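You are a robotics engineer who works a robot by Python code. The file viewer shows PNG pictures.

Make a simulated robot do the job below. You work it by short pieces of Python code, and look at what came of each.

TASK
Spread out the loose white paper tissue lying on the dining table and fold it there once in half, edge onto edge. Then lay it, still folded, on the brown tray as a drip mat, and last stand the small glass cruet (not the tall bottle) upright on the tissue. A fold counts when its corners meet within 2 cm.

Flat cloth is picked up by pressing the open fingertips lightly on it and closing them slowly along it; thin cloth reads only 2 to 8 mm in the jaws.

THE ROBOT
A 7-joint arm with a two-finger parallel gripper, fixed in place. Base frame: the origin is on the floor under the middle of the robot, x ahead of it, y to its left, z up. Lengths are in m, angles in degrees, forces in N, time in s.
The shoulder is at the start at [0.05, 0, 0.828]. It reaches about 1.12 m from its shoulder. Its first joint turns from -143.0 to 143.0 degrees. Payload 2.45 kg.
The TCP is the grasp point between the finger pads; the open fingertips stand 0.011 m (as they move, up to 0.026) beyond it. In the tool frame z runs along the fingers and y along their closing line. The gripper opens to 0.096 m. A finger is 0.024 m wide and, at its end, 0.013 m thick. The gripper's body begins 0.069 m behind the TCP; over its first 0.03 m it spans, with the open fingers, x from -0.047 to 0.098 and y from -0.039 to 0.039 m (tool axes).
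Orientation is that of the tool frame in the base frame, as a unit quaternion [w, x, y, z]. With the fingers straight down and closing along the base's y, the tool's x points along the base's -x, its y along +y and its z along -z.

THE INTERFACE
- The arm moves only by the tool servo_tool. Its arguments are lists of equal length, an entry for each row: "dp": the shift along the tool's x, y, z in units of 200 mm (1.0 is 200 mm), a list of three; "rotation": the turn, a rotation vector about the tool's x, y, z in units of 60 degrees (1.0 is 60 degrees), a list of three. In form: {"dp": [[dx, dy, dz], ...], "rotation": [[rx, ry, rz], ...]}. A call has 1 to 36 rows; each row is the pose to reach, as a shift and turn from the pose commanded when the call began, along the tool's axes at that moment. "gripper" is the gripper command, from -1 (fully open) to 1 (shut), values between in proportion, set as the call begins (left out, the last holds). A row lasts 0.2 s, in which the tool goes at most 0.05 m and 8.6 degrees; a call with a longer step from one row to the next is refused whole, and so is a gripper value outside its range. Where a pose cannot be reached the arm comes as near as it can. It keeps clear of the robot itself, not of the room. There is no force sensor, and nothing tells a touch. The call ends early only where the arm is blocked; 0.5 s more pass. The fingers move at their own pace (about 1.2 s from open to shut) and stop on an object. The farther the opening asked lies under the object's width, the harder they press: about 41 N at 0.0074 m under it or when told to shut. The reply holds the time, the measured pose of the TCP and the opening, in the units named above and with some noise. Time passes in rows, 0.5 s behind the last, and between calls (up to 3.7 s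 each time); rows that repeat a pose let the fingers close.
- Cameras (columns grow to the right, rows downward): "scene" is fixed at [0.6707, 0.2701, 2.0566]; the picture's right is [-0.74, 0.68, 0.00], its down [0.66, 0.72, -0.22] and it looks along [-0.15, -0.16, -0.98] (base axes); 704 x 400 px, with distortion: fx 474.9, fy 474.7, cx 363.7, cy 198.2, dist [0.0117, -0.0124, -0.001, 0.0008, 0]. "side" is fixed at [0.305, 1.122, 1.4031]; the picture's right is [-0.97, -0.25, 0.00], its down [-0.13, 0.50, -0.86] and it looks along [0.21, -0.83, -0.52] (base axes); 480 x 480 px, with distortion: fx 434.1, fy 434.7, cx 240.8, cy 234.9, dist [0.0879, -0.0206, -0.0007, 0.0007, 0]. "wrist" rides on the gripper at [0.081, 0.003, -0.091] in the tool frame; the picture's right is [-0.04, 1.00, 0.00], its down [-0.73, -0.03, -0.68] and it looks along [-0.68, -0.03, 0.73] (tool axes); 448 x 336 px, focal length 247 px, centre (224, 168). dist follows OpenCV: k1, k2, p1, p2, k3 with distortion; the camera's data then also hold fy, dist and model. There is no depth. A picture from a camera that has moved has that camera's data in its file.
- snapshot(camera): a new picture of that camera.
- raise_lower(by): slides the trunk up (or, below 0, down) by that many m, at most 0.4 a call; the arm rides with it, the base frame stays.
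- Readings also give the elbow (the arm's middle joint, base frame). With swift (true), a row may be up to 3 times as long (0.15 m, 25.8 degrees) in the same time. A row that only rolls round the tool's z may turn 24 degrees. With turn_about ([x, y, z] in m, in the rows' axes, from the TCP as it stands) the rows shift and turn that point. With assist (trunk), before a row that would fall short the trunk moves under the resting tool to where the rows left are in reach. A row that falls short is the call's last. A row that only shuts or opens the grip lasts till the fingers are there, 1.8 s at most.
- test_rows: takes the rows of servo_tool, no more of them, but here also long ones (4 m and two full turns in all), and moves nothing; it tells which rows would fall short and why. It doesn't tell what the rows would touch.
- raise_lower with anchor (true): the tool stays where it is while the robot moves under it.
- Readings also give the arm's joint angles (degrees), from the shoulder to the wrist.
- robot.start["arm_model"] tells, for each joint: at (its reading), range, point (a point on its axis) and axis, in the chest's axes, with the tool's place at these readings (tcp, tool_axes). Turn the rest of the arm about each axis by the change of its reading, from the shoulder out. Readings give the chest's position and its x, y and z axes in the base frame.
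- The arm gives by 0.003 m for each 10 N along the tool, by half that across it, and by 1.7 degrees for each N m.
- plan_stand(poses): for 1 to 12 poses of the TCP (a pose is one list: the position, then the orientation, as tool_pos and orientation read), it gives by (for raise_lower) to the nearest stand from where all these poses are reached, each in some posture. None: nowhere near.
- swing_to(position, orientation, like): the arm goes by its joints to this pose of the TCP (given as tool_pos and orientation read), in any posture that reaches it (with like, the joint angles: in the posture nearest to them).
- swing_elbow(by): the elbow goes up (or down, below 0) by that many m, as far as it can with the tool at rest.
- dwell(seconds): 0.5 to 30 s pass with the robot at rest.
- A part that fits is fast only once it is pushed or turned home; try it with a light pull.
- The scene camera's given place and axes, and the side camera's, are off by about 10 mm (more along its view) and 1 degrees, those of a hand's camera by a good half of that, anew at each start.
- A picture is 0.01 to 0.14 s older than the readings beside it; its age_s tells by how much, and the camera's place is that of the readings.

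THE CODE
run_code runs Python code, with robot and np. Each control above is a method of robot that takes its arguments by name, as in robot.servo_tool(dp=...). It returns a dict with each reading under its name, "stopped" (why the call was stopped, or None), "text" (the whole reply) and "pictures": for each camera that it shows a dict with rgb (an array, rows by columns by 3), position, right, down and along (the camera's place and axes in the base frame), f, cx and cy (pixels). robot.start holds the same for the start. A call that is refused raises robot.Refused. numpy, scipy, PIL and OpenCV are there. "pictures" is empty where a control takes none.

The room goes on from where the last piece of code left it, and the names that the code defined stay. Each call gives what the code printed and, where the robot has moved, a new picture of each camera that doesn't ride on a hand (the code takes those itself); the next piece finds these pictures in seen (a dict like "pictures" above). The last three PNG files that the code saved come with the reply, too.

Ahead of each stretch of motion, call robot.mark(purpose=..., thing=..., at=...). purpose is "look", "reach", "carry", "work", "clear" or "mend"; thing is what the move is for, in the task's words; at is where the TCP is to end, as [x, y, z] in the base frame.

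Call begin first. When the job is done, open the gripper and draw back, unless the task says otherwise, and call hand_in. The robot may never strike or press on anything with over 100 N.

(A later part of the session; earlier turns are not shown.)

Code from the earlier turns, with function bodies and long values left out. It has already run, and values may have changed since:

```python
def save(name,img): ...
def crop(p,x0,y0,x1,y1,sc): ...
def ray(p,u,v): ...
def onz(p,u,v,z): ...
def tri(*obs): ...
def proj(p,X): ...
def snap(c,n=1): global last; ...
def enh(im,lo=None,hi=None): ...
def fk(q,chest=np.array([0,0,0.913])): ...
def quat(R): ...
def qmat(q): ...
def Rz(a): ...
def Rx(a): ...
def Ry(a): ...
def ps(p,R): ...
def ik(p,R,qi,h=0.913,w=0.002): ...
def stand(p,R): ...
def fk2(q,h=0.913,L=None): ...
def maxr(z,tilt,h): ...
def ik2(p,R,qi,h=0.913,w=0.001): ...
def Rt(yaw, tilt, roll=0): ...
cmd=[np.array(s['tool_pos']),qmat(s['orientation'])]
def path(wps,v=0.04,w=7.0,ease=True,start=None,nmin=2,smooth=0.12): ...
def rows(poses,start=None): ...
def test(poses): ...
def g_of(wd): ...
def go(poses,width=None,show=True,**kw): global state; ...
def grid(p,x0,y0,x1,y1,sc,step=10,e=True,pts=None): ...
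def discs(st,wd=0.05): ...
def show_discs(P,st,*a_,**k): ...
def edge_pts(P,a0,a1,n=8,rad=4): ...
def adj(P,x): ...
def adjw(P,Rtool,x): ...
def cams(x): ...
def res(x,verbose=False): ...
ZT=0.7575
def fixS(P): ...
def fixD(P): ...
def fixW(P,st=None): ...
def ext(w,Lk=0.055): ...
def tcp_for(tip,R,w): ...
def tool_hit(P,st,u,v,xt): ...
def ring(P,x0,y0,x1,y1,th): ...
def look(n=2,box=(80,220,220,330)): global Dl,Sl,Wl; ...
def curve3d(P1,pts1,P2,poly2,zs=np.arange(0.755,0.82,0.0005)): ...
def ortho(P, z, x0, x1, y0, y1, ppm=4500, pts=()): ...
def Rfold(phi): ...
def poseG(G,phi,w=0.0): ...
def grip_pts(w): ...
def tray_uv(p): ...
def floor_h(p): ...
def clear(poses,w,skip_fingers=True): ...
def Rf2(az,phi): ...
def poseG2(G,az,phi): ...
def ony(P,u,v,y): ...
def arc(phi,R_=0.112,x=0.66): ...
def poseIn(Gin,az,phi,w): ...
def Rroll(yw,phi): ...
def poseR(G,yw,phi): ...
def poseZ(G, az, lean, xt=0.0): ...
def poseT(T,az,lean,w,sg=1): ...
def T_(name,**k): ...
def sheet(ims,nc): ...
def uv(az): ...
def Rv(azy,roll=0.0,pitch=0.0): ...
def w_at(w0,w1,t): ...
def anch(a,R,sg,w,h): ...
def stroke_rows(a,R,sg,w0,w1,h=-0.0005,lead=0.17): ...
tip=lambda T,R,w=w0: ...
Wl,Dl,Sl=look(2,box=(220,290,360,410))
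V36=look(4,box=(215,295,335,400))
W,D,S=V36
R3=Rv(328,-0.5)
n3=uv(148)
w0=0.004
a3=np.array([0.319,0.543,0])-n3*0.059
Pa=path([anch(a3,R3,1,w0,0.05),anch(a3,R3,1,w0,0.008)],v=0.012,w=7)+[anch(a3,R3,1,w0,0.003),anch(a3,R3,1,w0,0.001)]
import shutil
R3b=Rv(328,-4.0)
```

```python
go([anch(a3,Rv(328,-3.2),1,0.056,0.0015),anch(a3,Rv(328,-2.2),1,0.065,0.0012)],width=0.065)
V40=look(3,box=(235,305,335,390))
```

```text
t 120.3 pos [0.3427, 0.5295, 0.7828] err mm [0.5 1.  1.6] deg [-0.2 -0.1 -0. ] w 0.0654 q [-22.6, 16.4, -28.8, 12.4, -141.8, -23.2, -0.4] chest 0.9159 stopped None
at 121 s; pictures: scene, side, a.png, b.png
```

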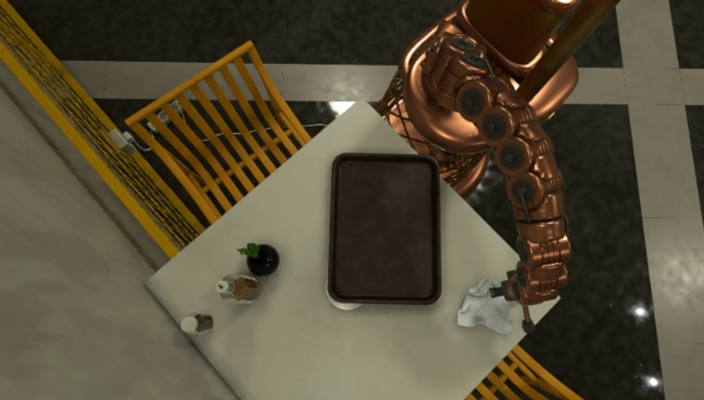

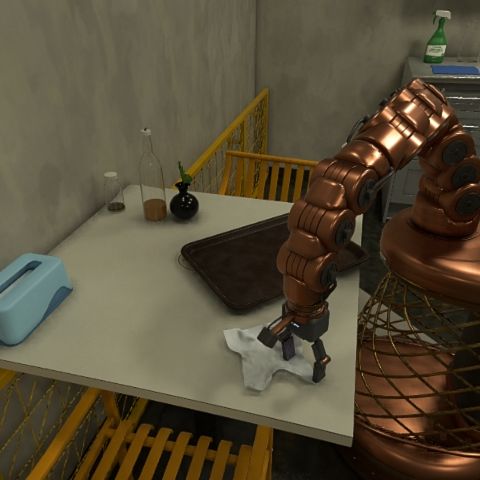

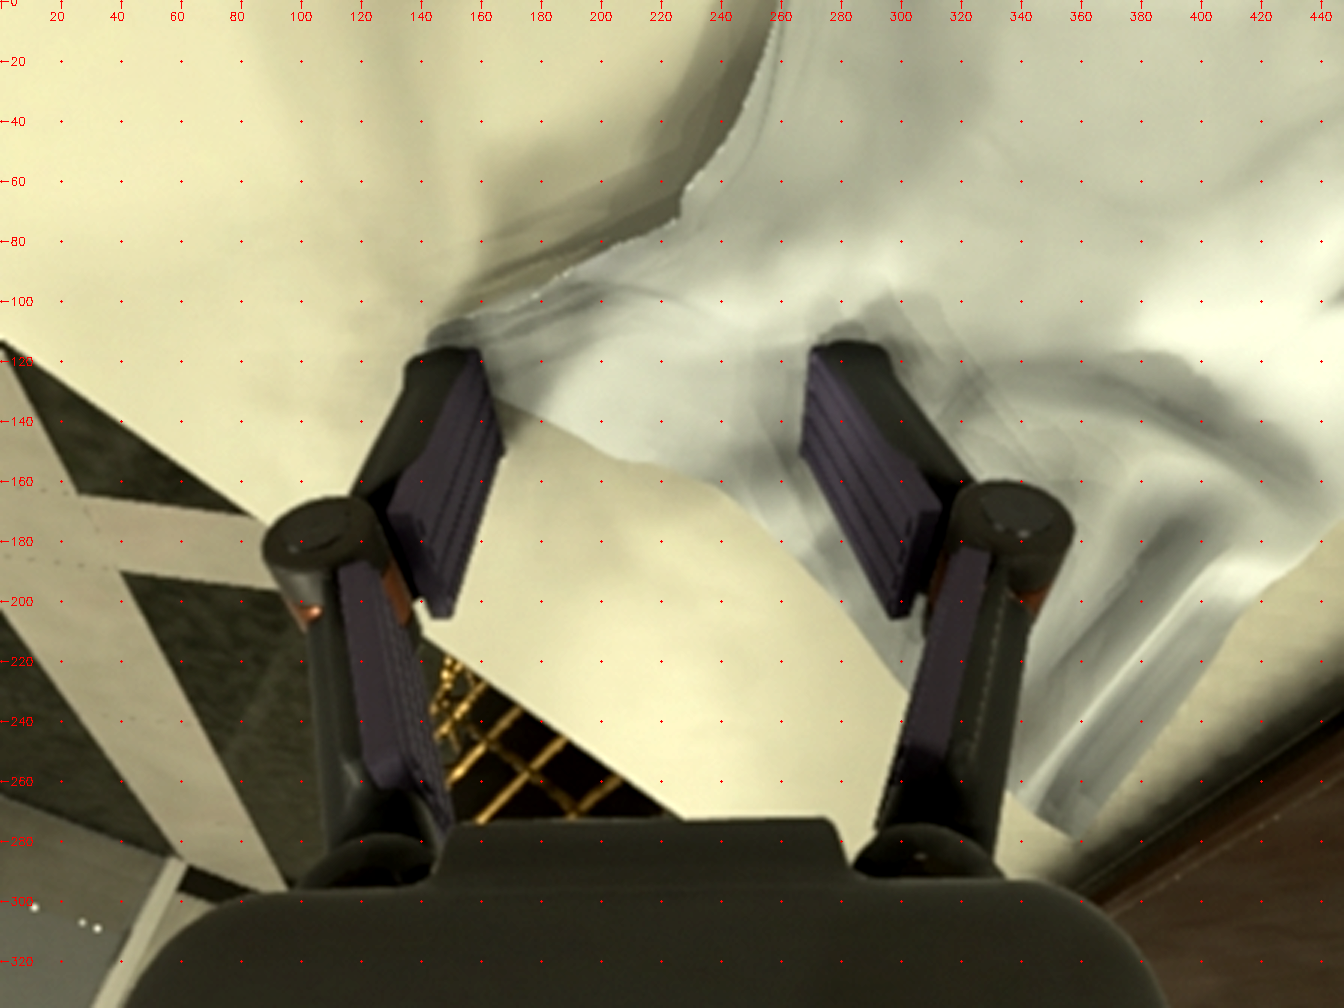

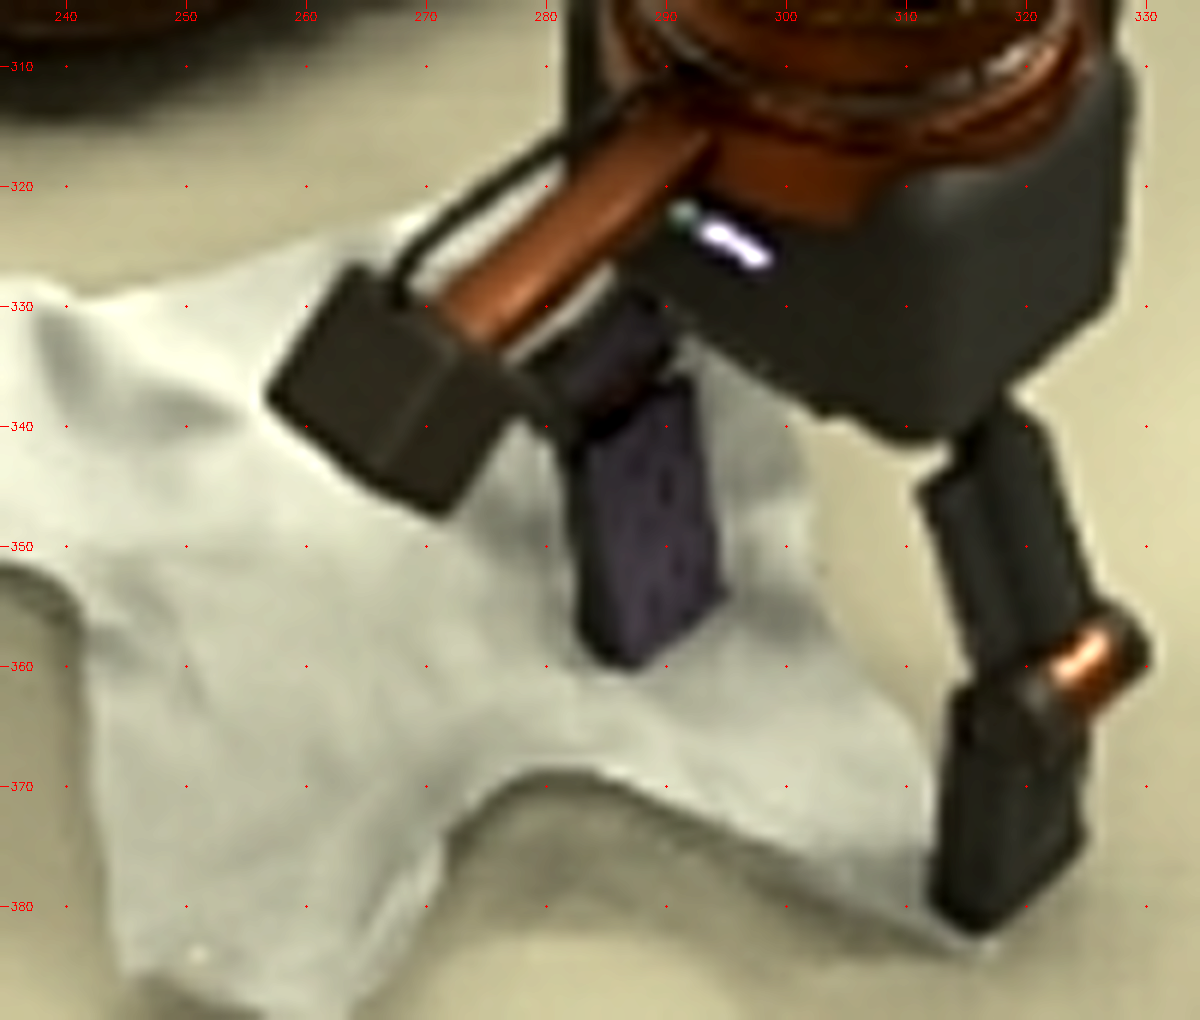

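```python
go([anch(a3,Rv(328,-0.6),1,0.065,0.0012)],show=False)
go([anch(a3,Rv(328,-0.4),1,0.049,0.0015)],width=0.049)
V41=look(3,box=(225,305,335,400))
```

```text
t 122.7 pos [0.3489, 0.5238, 0.7853] err mm [ 0.5 -0.8  2. ] deg [-0.1 -0.  -0.1] w 0.0486 q [-22.3, 16.3, -29.0, 12.2, -143.3, -23.4, 0.7] chest 0.916 stopped None
at 123 s; pictures: scene, side, a.png, b.png
```

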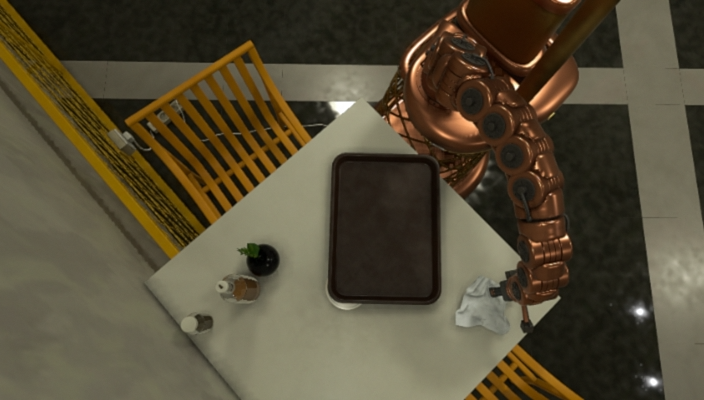

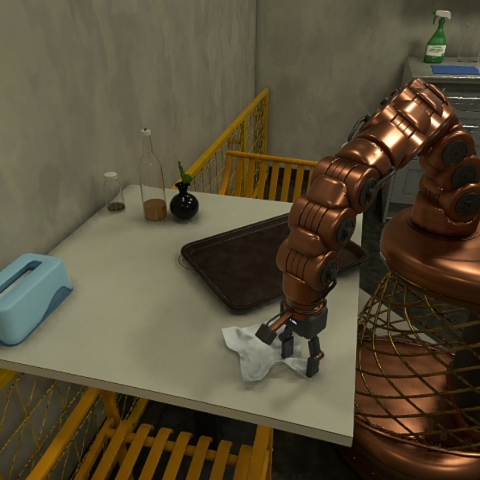

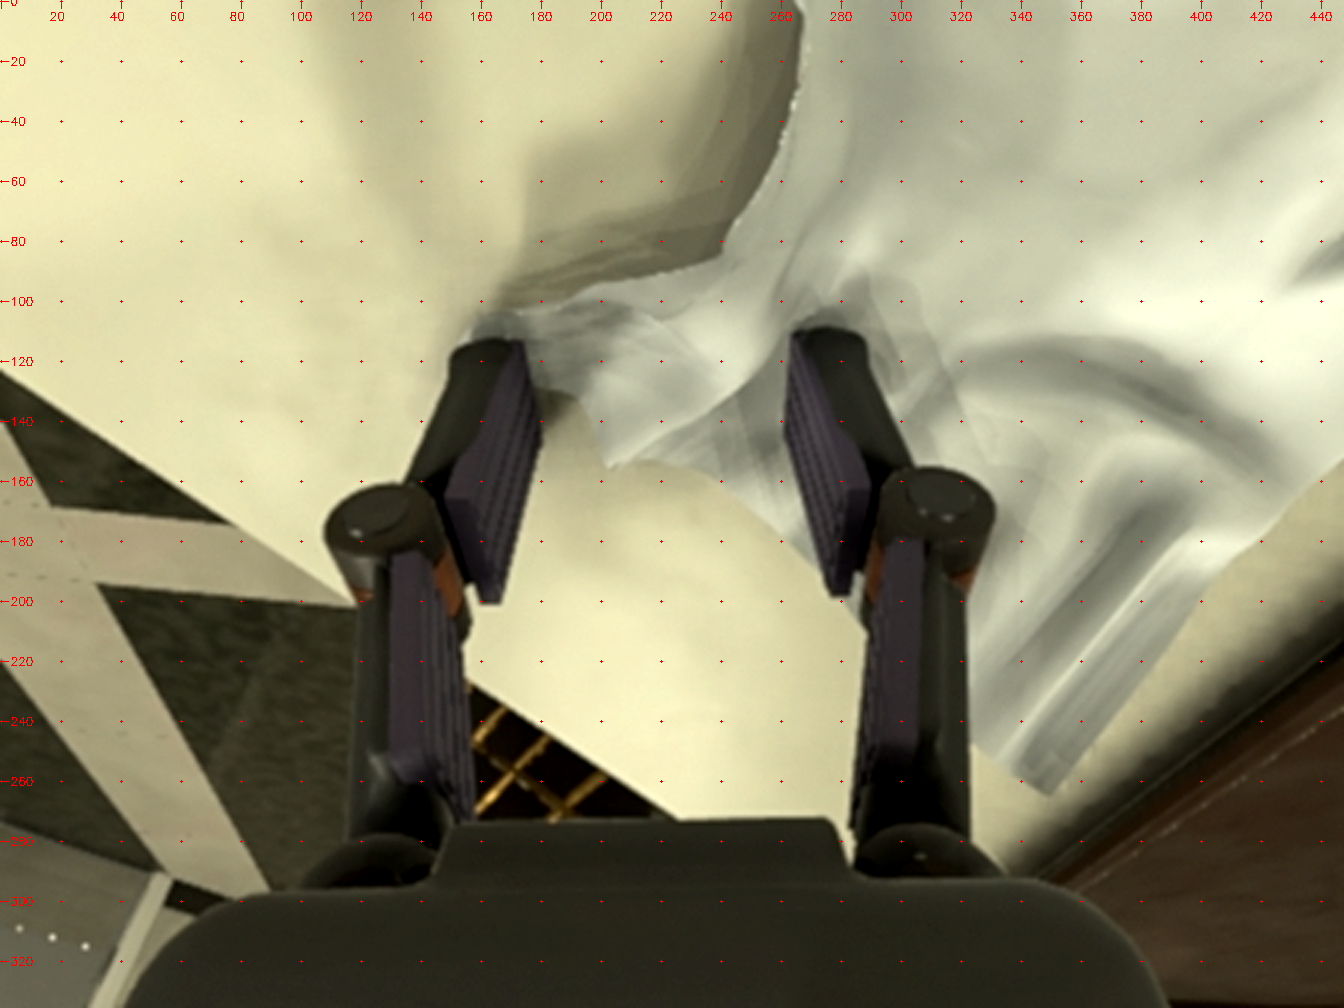

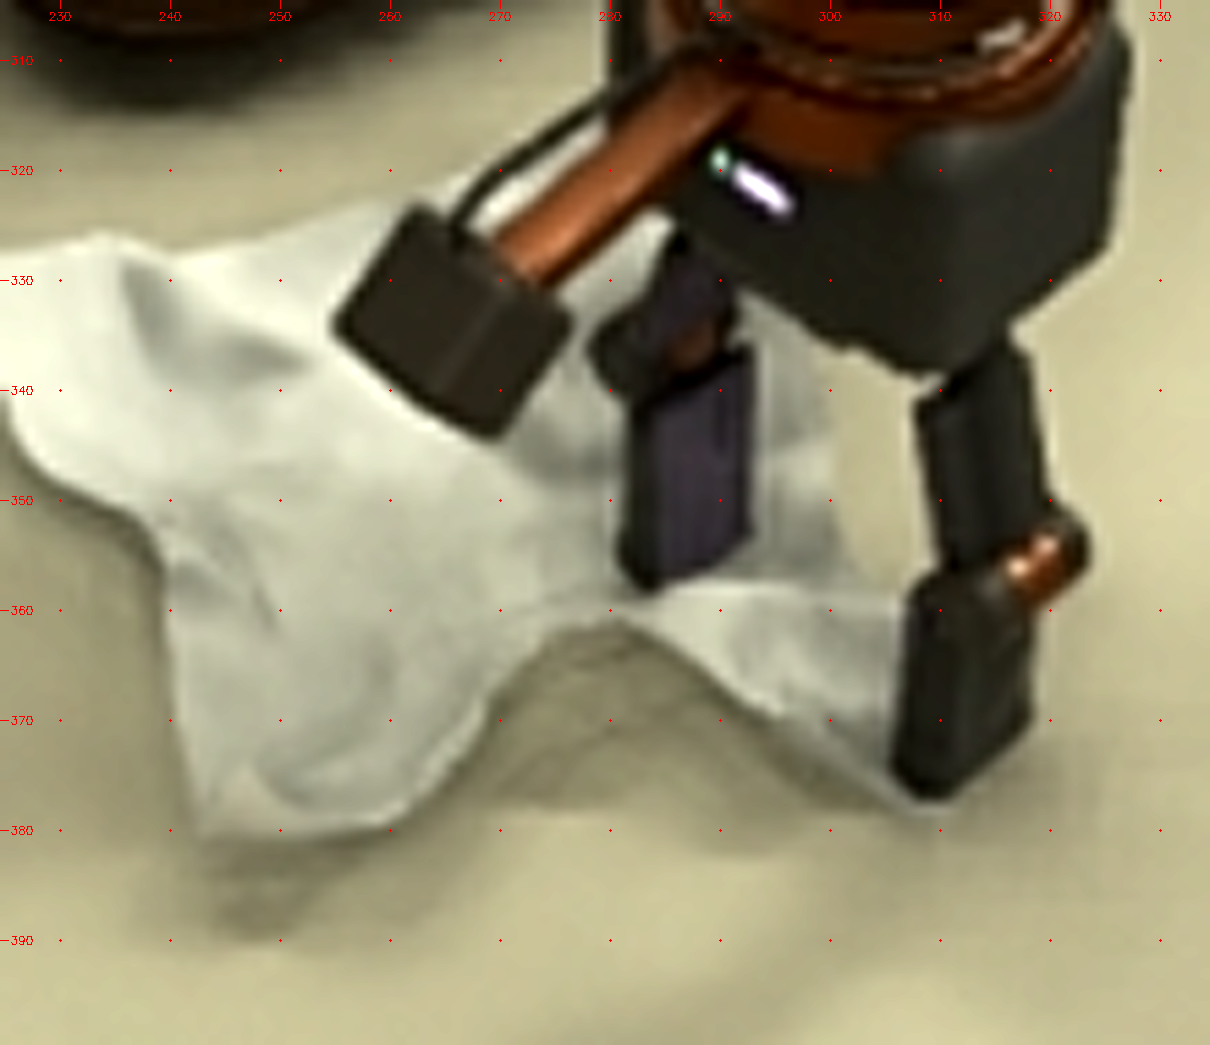

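```python
Pp=path([(cmd[0]+[0,0,0.022],cmd[1]),(np.array([0.375,0.505,0.86]),Rv(298))],v=0.025,w=8)
robot.mark(purpose='reach',thing='white paper tissue (fold line)',at=[0.375,0.505,0.86])
go(Pp)
V42=look(4,box=(210,300,335,405))
save('c.png',grid(Sl,430,250,550,360,9))
```

```text
t 124.7 pos [0.3742, 0.5064, 0.8609] err mm [-0.8  1.4  0.9] deg [ 0.1 -0.1 -0.1] w 0.0484 q [-23.4, 14.1, -25.1, 12.5, -144.4, -25.9, 25.9] chest 0.916 stopped None
at 125 s; pictures: scene, side, a.png, b.png, c.png
```

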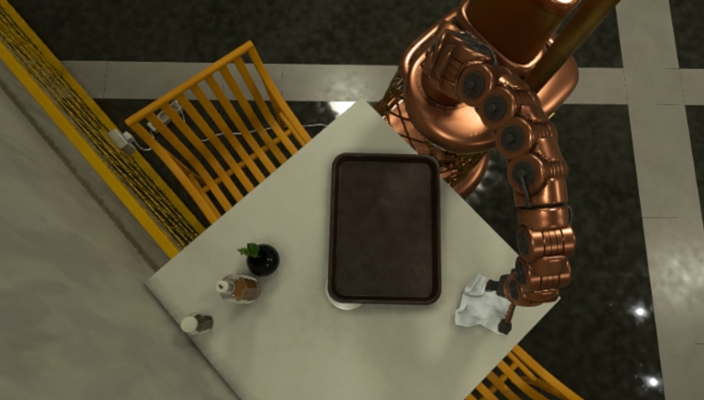

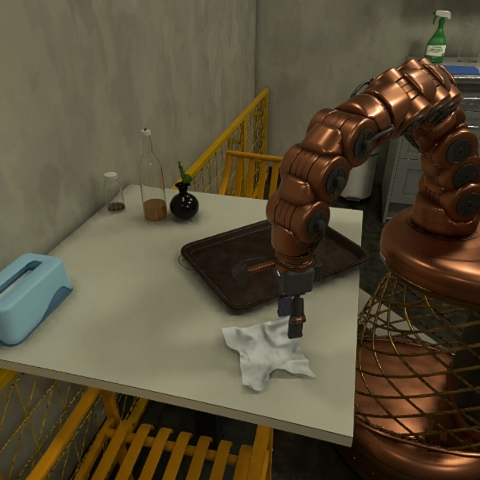

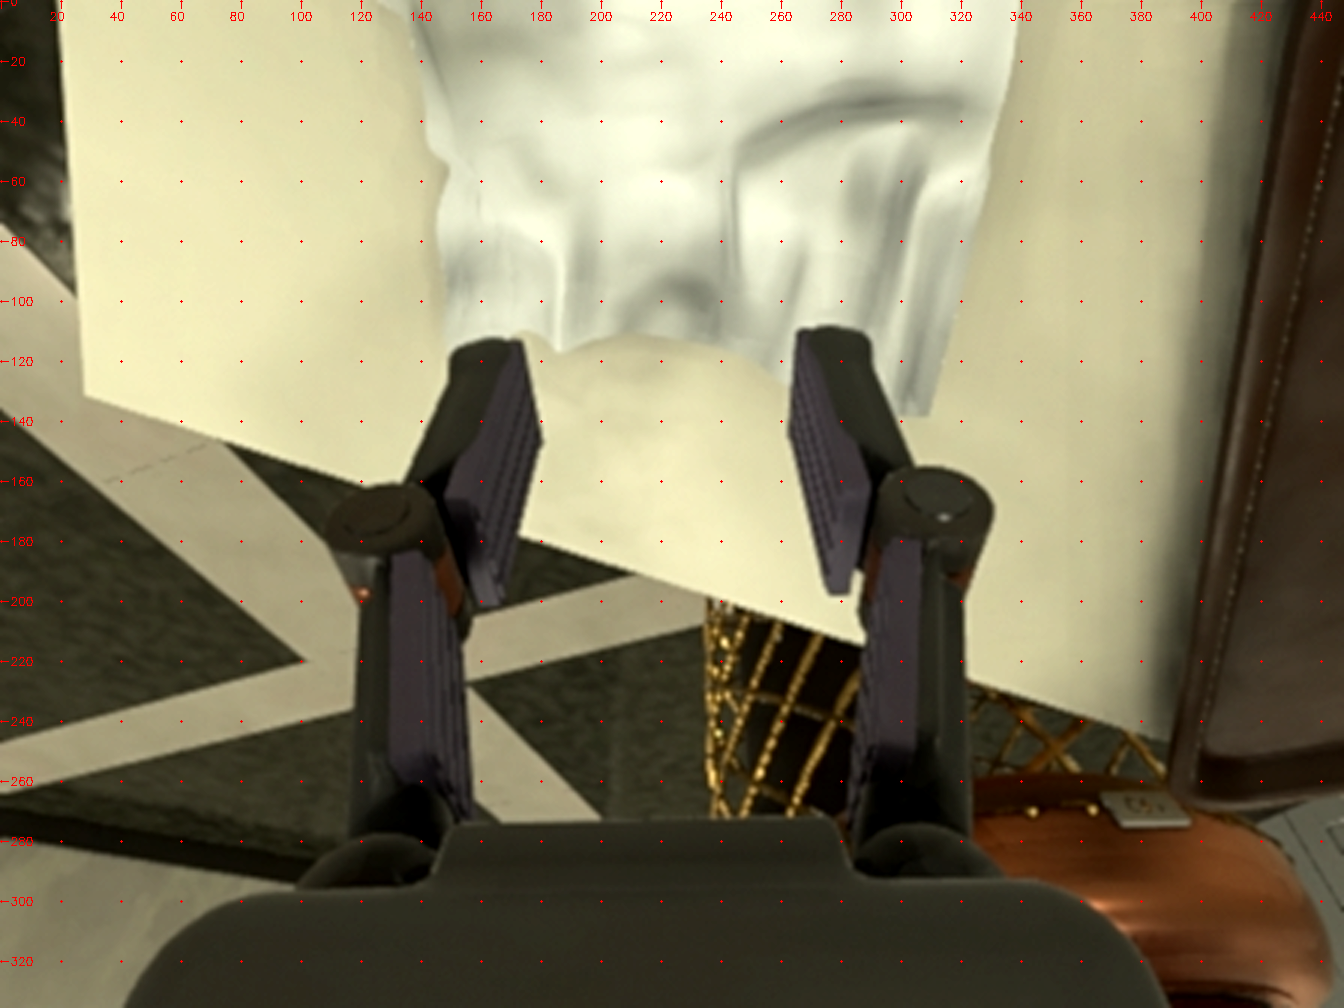

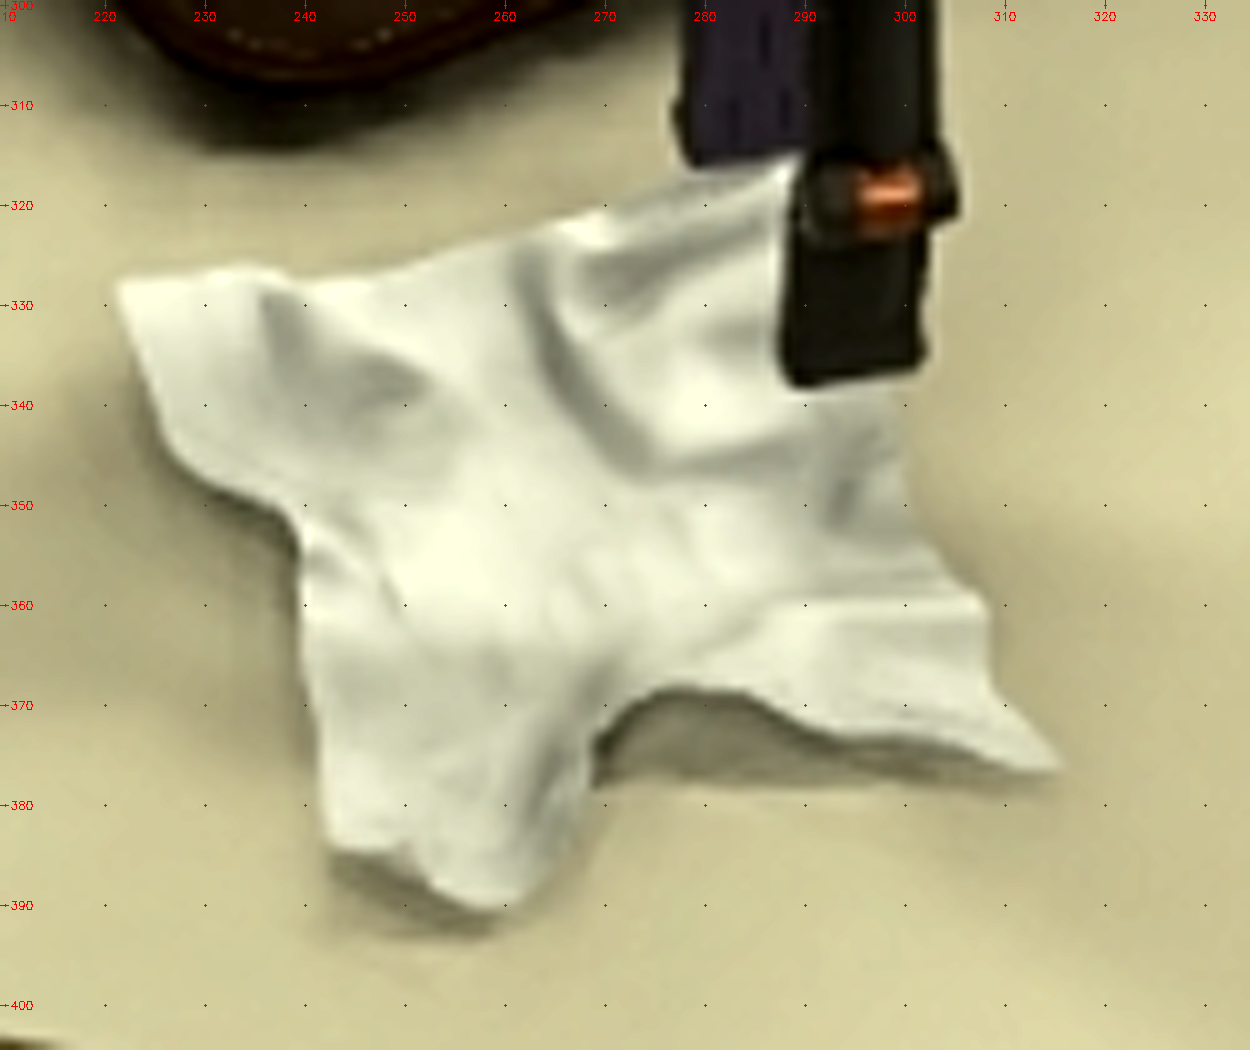

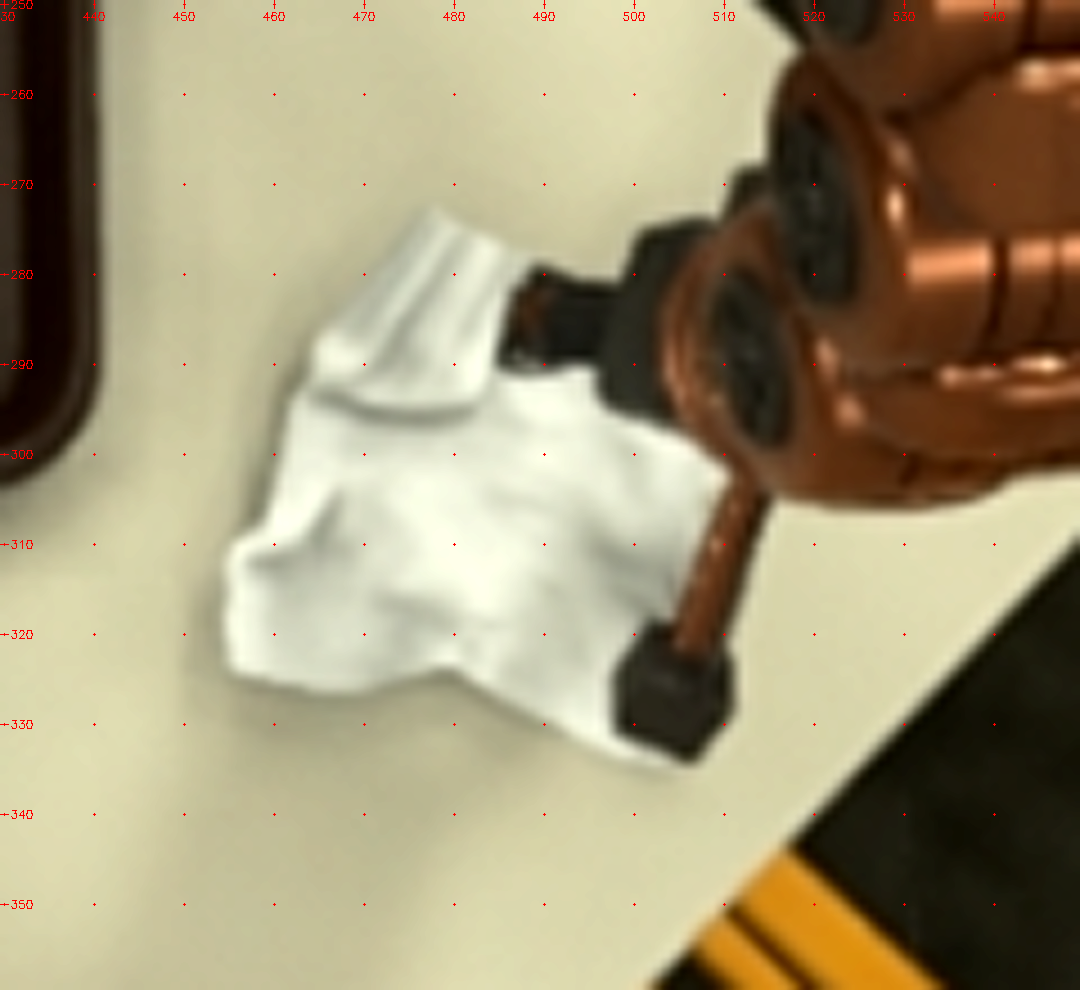

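```python
W,D,S=V42
B=T_('B',D=(221.5,328),S=(455,324))
A=T_('A',W=(309,138),S=(478,272.5))
print('D',onz(D,316,376.5,ZT+0.003),onz(D,316,376.5,ZT+0.006))
T_('ADarch',D=(308,359.5),W=(186,117))
T_('CDhump',D=(283,368.5),W=(149,56))
T_('BChump',D=(239,352),S=(479,323.5))
T_('BCb',D=(227,345),S=(466,326.5))
T_('ABpleat',D=(235,326),S=(455,310))
T_('ABmid',D=(262,323),S=(463,293),W=(334,34))
T_('Avertex',D=(274,347),S=(484,294),W=(246,52))
T_('ADvalley',D=(299,343),W=(240,114))
print('C',onz(D,250,384,ZT+0.02),onz(D,243,384,ZT+0.01),onz(D,260,390,ZT+0.003),onz(D,269,377,ZT+0.003))
save('a.png',ortho(D,ZT+0.008,0.29,0.53,0.39,0.63))
save('b.png',ortho(S,ZT+0.012,0.29,0.53,0.39,0.63))
save('c.png',ortho(W,ZT+0.012,0.29,0.53,0.39,0.63))
```

```text
B [0.5106 0.4976 0.7845] h 27 [0.1 0.1]
A [0.3778 0.4415 0.8121] h 55 [1.5 1.5]
D [0.3136 0.5495 0.7605] [0.3135 0.5522 0.7635]
ADarch [0.3318 0.5208 0.7696] h 12 [0.7 0.7]
CDhump [0.3718 0.5612 0.7776] h 20 [1.7 1.7]
BChump [0.462  0.5416 0.7746] h 17 [0.1 0.1]
BCb [0.4916 0.5245 0.7687] h 11 [0.3 0.3]
ABpleat [0.4862 0.4745 0.7753] h 18 [2.4 2.4]
ABmid [0.4363 0.4565 0.7785] h 21 [0.7 0.8 0.2]
Avertex [0.3981 0.4996 0.7642] h 7 [3.5 3.5 0.5]
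ADvalley [0.3541 0.4806 0.768 ] h 10 [1.1 1.1]
C [0.4233 0.6115 0.7775] [0.4373 0.6064 0.7675] [0.4063 0.6055 0.7605] [0.3966 0.5732 0.7605]
at 125 s; pictures: a.png, b.png, c.png
```

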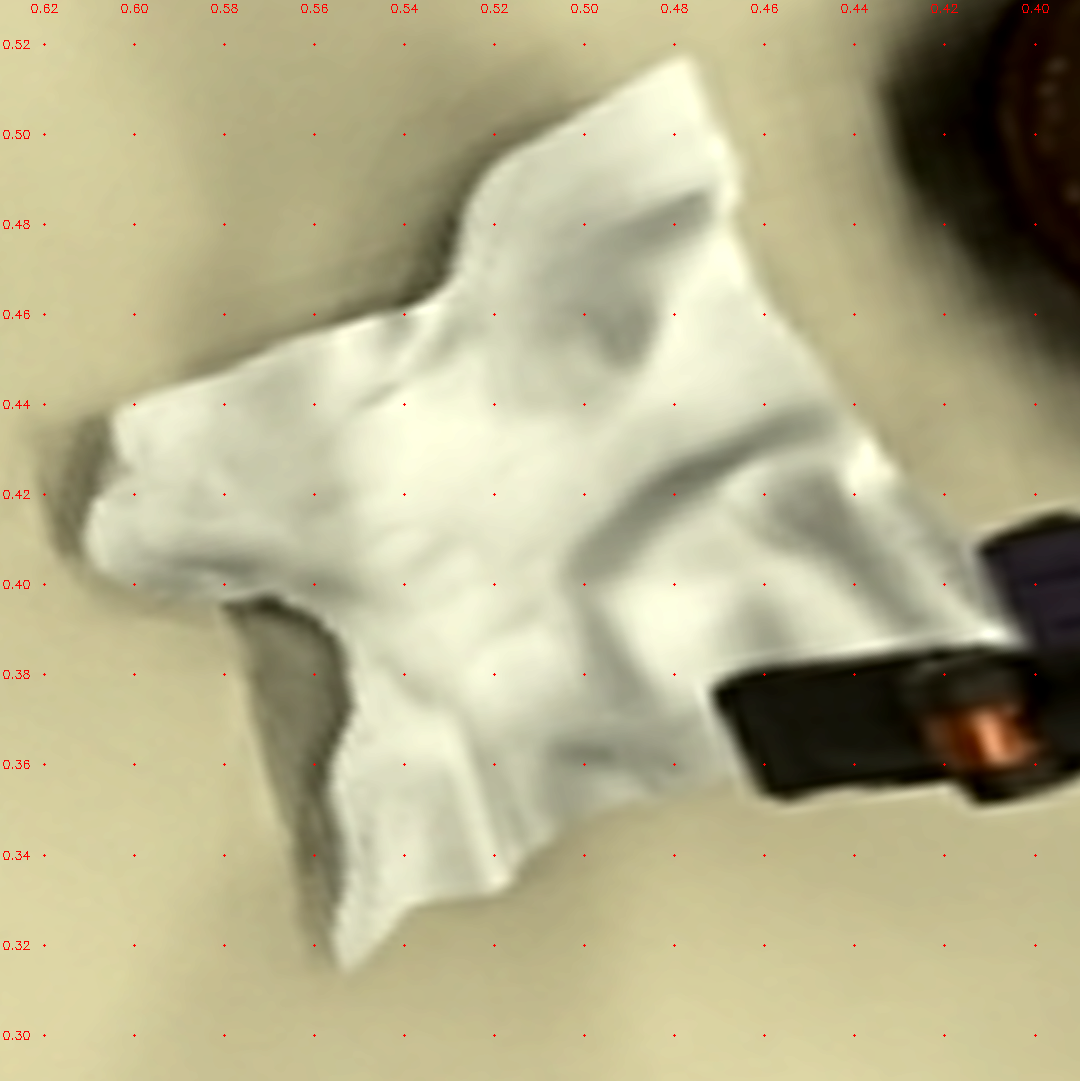

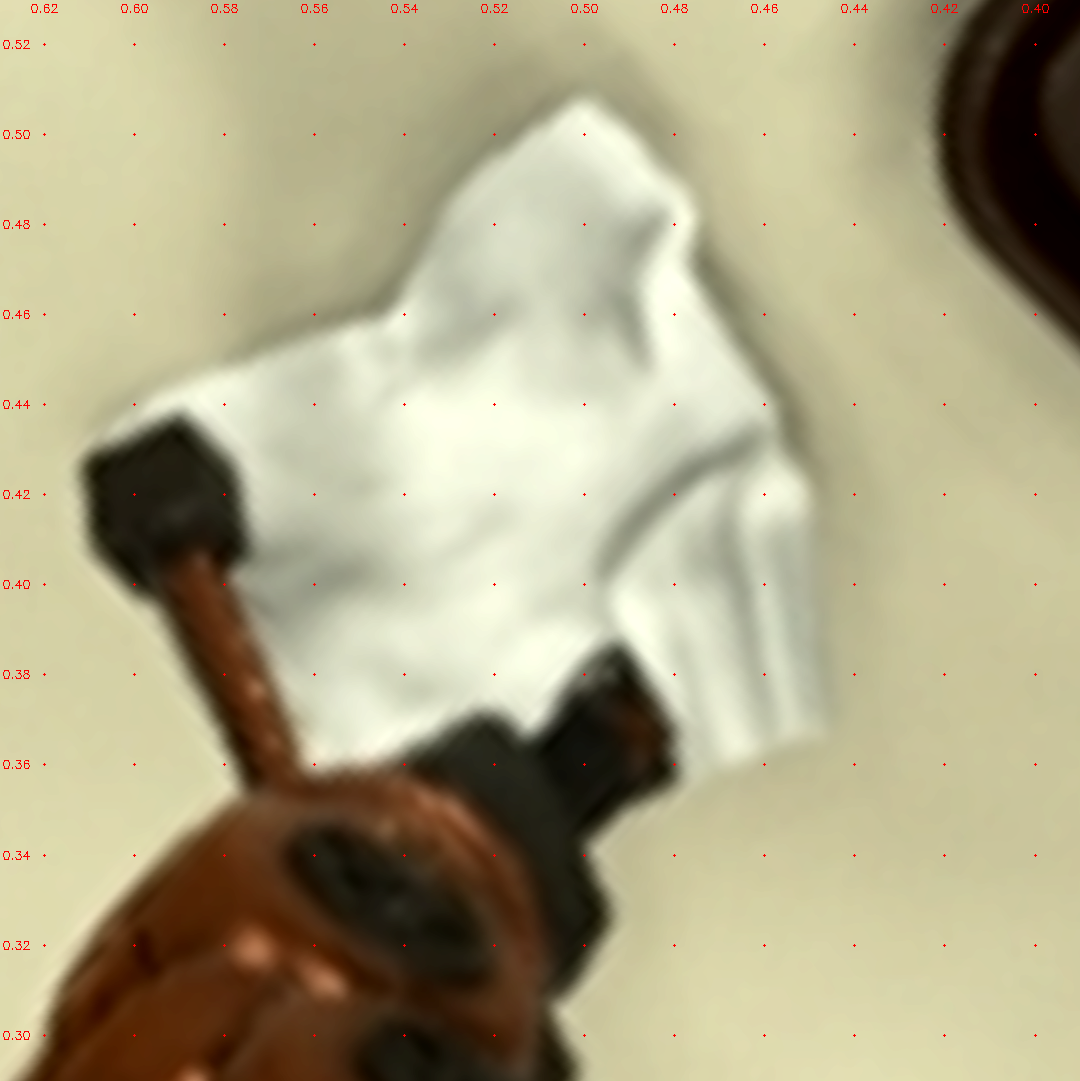

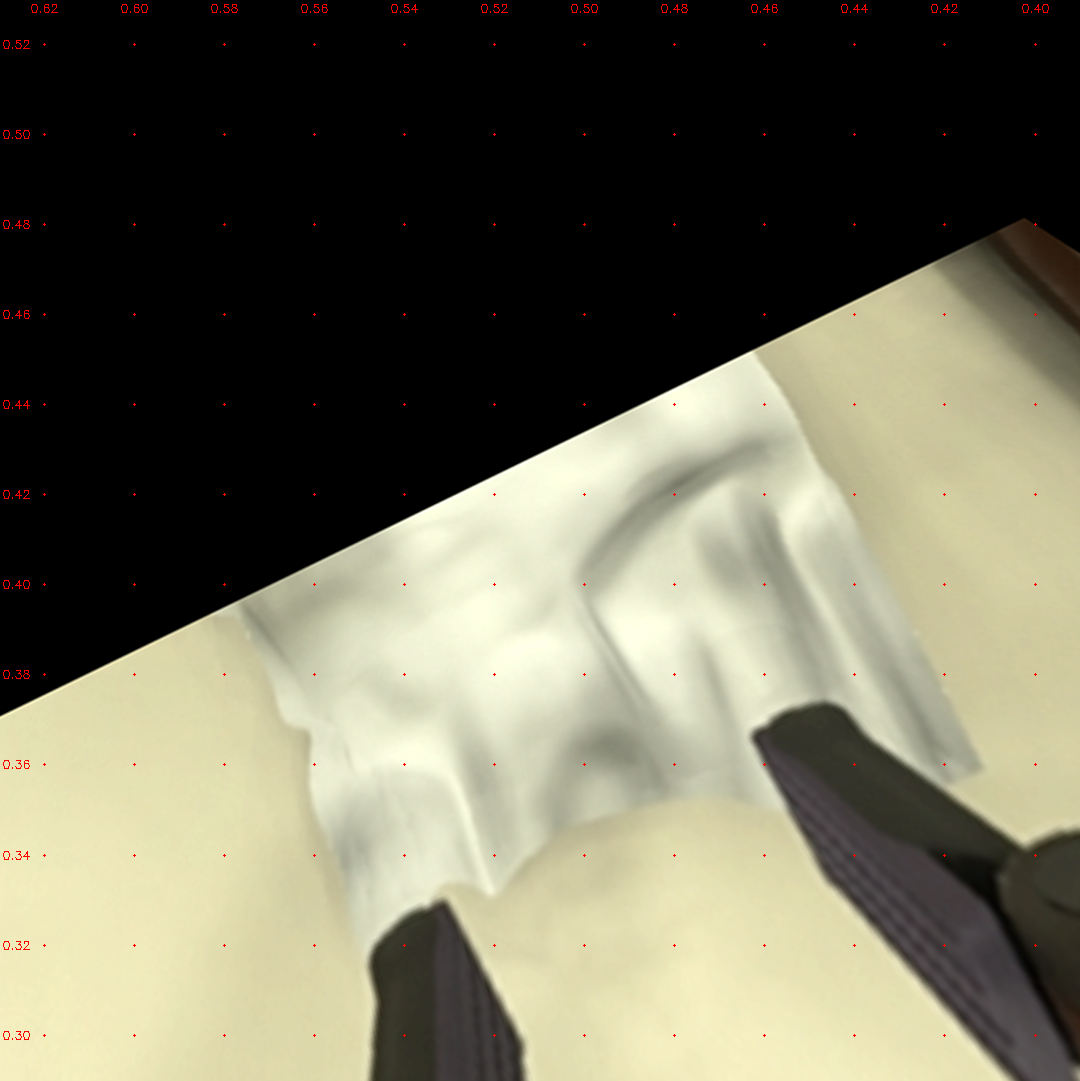

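```python
import time
def cen(c,R,w,h): return (np.array([c[0],c[1],ZT+h])-R[:,2]*ext(w),R)
R4=Rv(209);c4=(0.3845,0.5545);w0=0.0485
Pa=path([cen(c4,Rv(222),w0,0.05),cen(c4,R4,w0,0.022),cen(c4,R4,w0,0.007)],v=0.012,w=8.3)+[cen(c4,R4,w0,0.002),cen(c4,R4,w0,0.0005)]
print(test(Pa),len(Pa))
robot.mark(purpose='reach',thing='white paper tissue (humped edge)',at=[round(float(x),3) for x in Pa[-1][0]])
go(Pa)
V43=look(3,box=(210,300,335,405))
```

```text
every row is in reach 17
t 128.4 pos [0.3851, 0.5562, 0.7855] err mm [0.6 1.7 3.3] deg [ 0.1 -0.1  0.1] w 0.0488 q [-33.0, 19.9, -19.0, 10.6, -160.9, -24.4, 122.4] chest 0.9162 stopped None
at 129 s; pictures: scene, side, a.png, b.png
```

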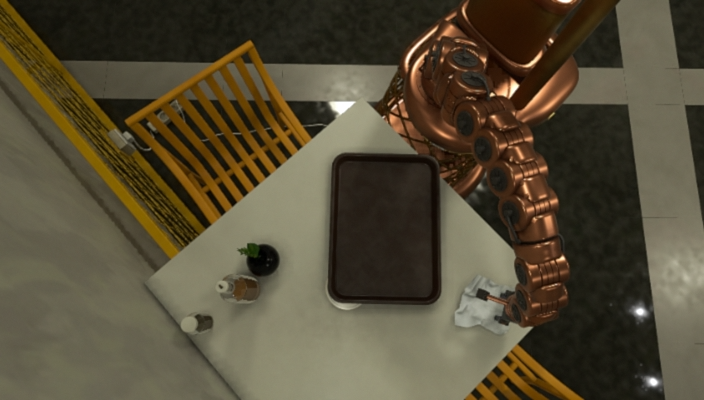

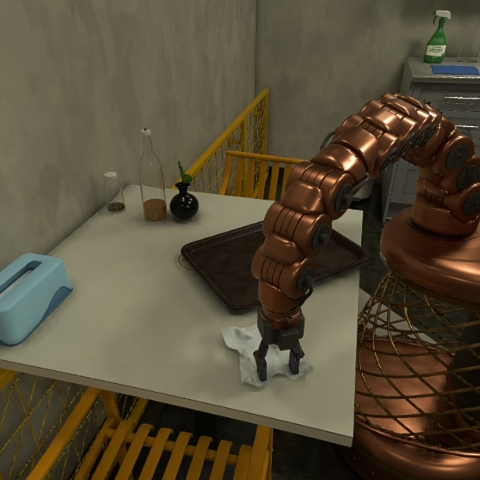

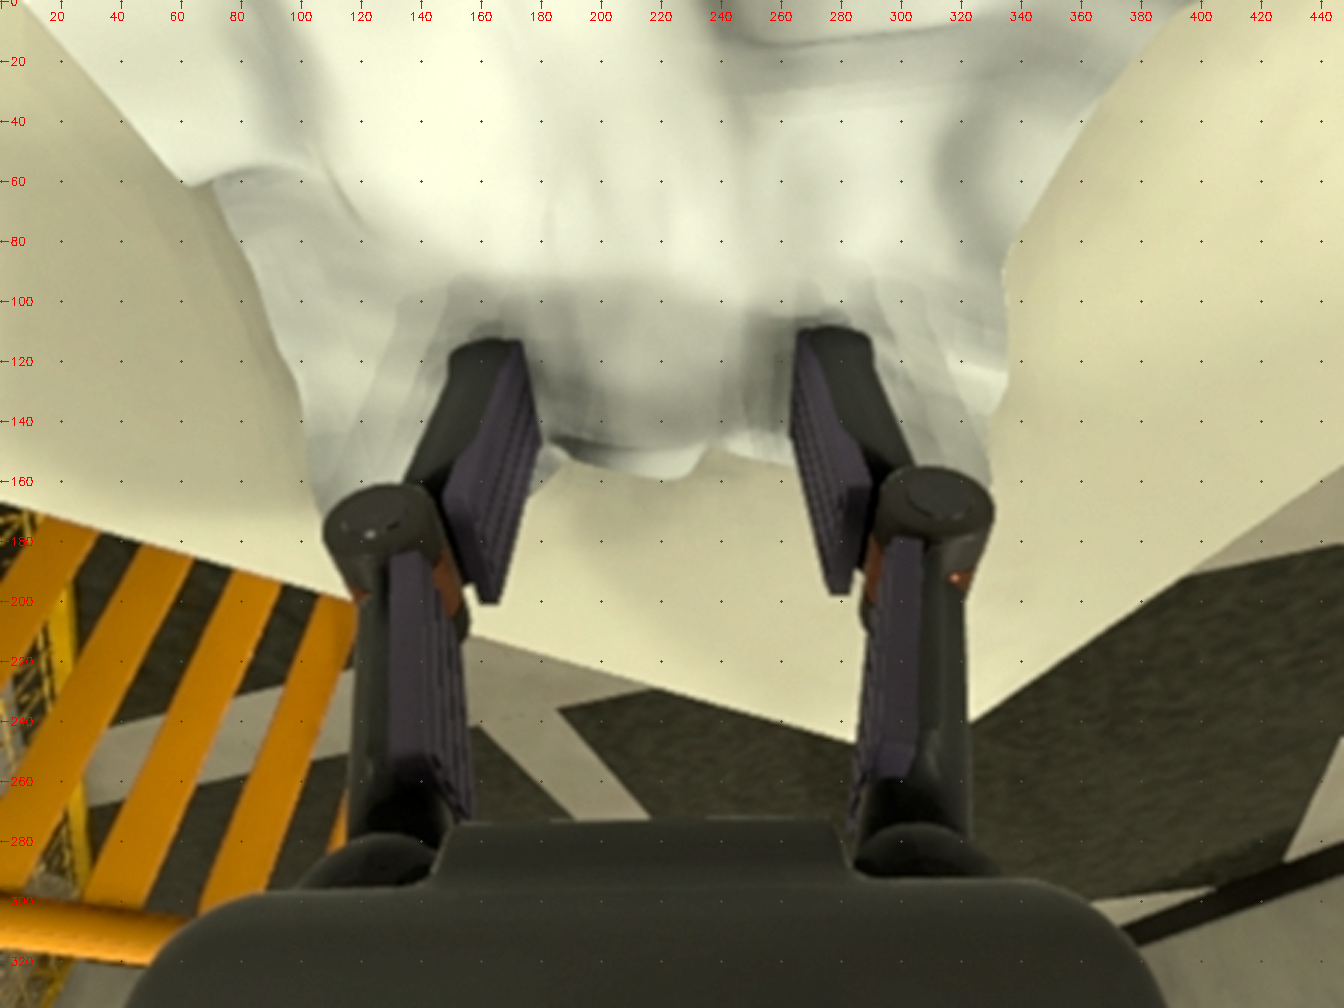

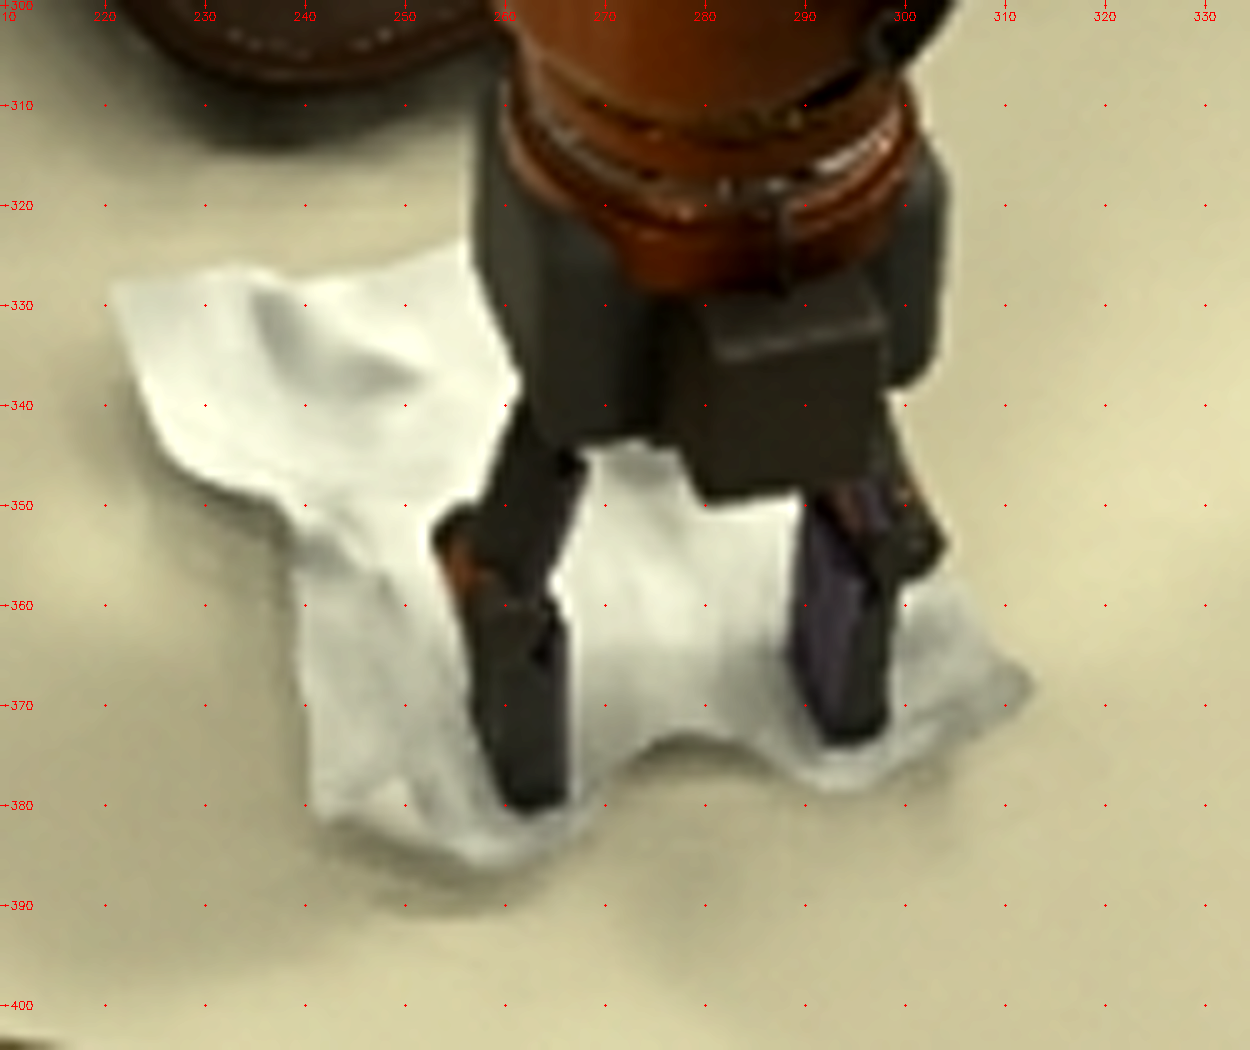

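```python
robot.mark(purpose='work',thing='white paper tissue (pull the edge flat)',at=[round(float(x),3) for x in cen(c4,R4,0.068,0.001)[0]])
go([cen(c4,R4,0.068,0.001)],width=0.068)
V44=look(3,box=(210,300,335,405))
```

```text
t 129.5 pos [0.384, 0.554, 0.7818] err mm [-0.5 -0.5  2.7] deg [ 0.1 -0.1  0.1] w 0.0687 q [-33.0, 19.9, -19.1, 10.7, -160.8, -24.2, 122.3] chest 0.9159 stopped None
at 130 s; pictures: scene, side, a.png, b.png
```

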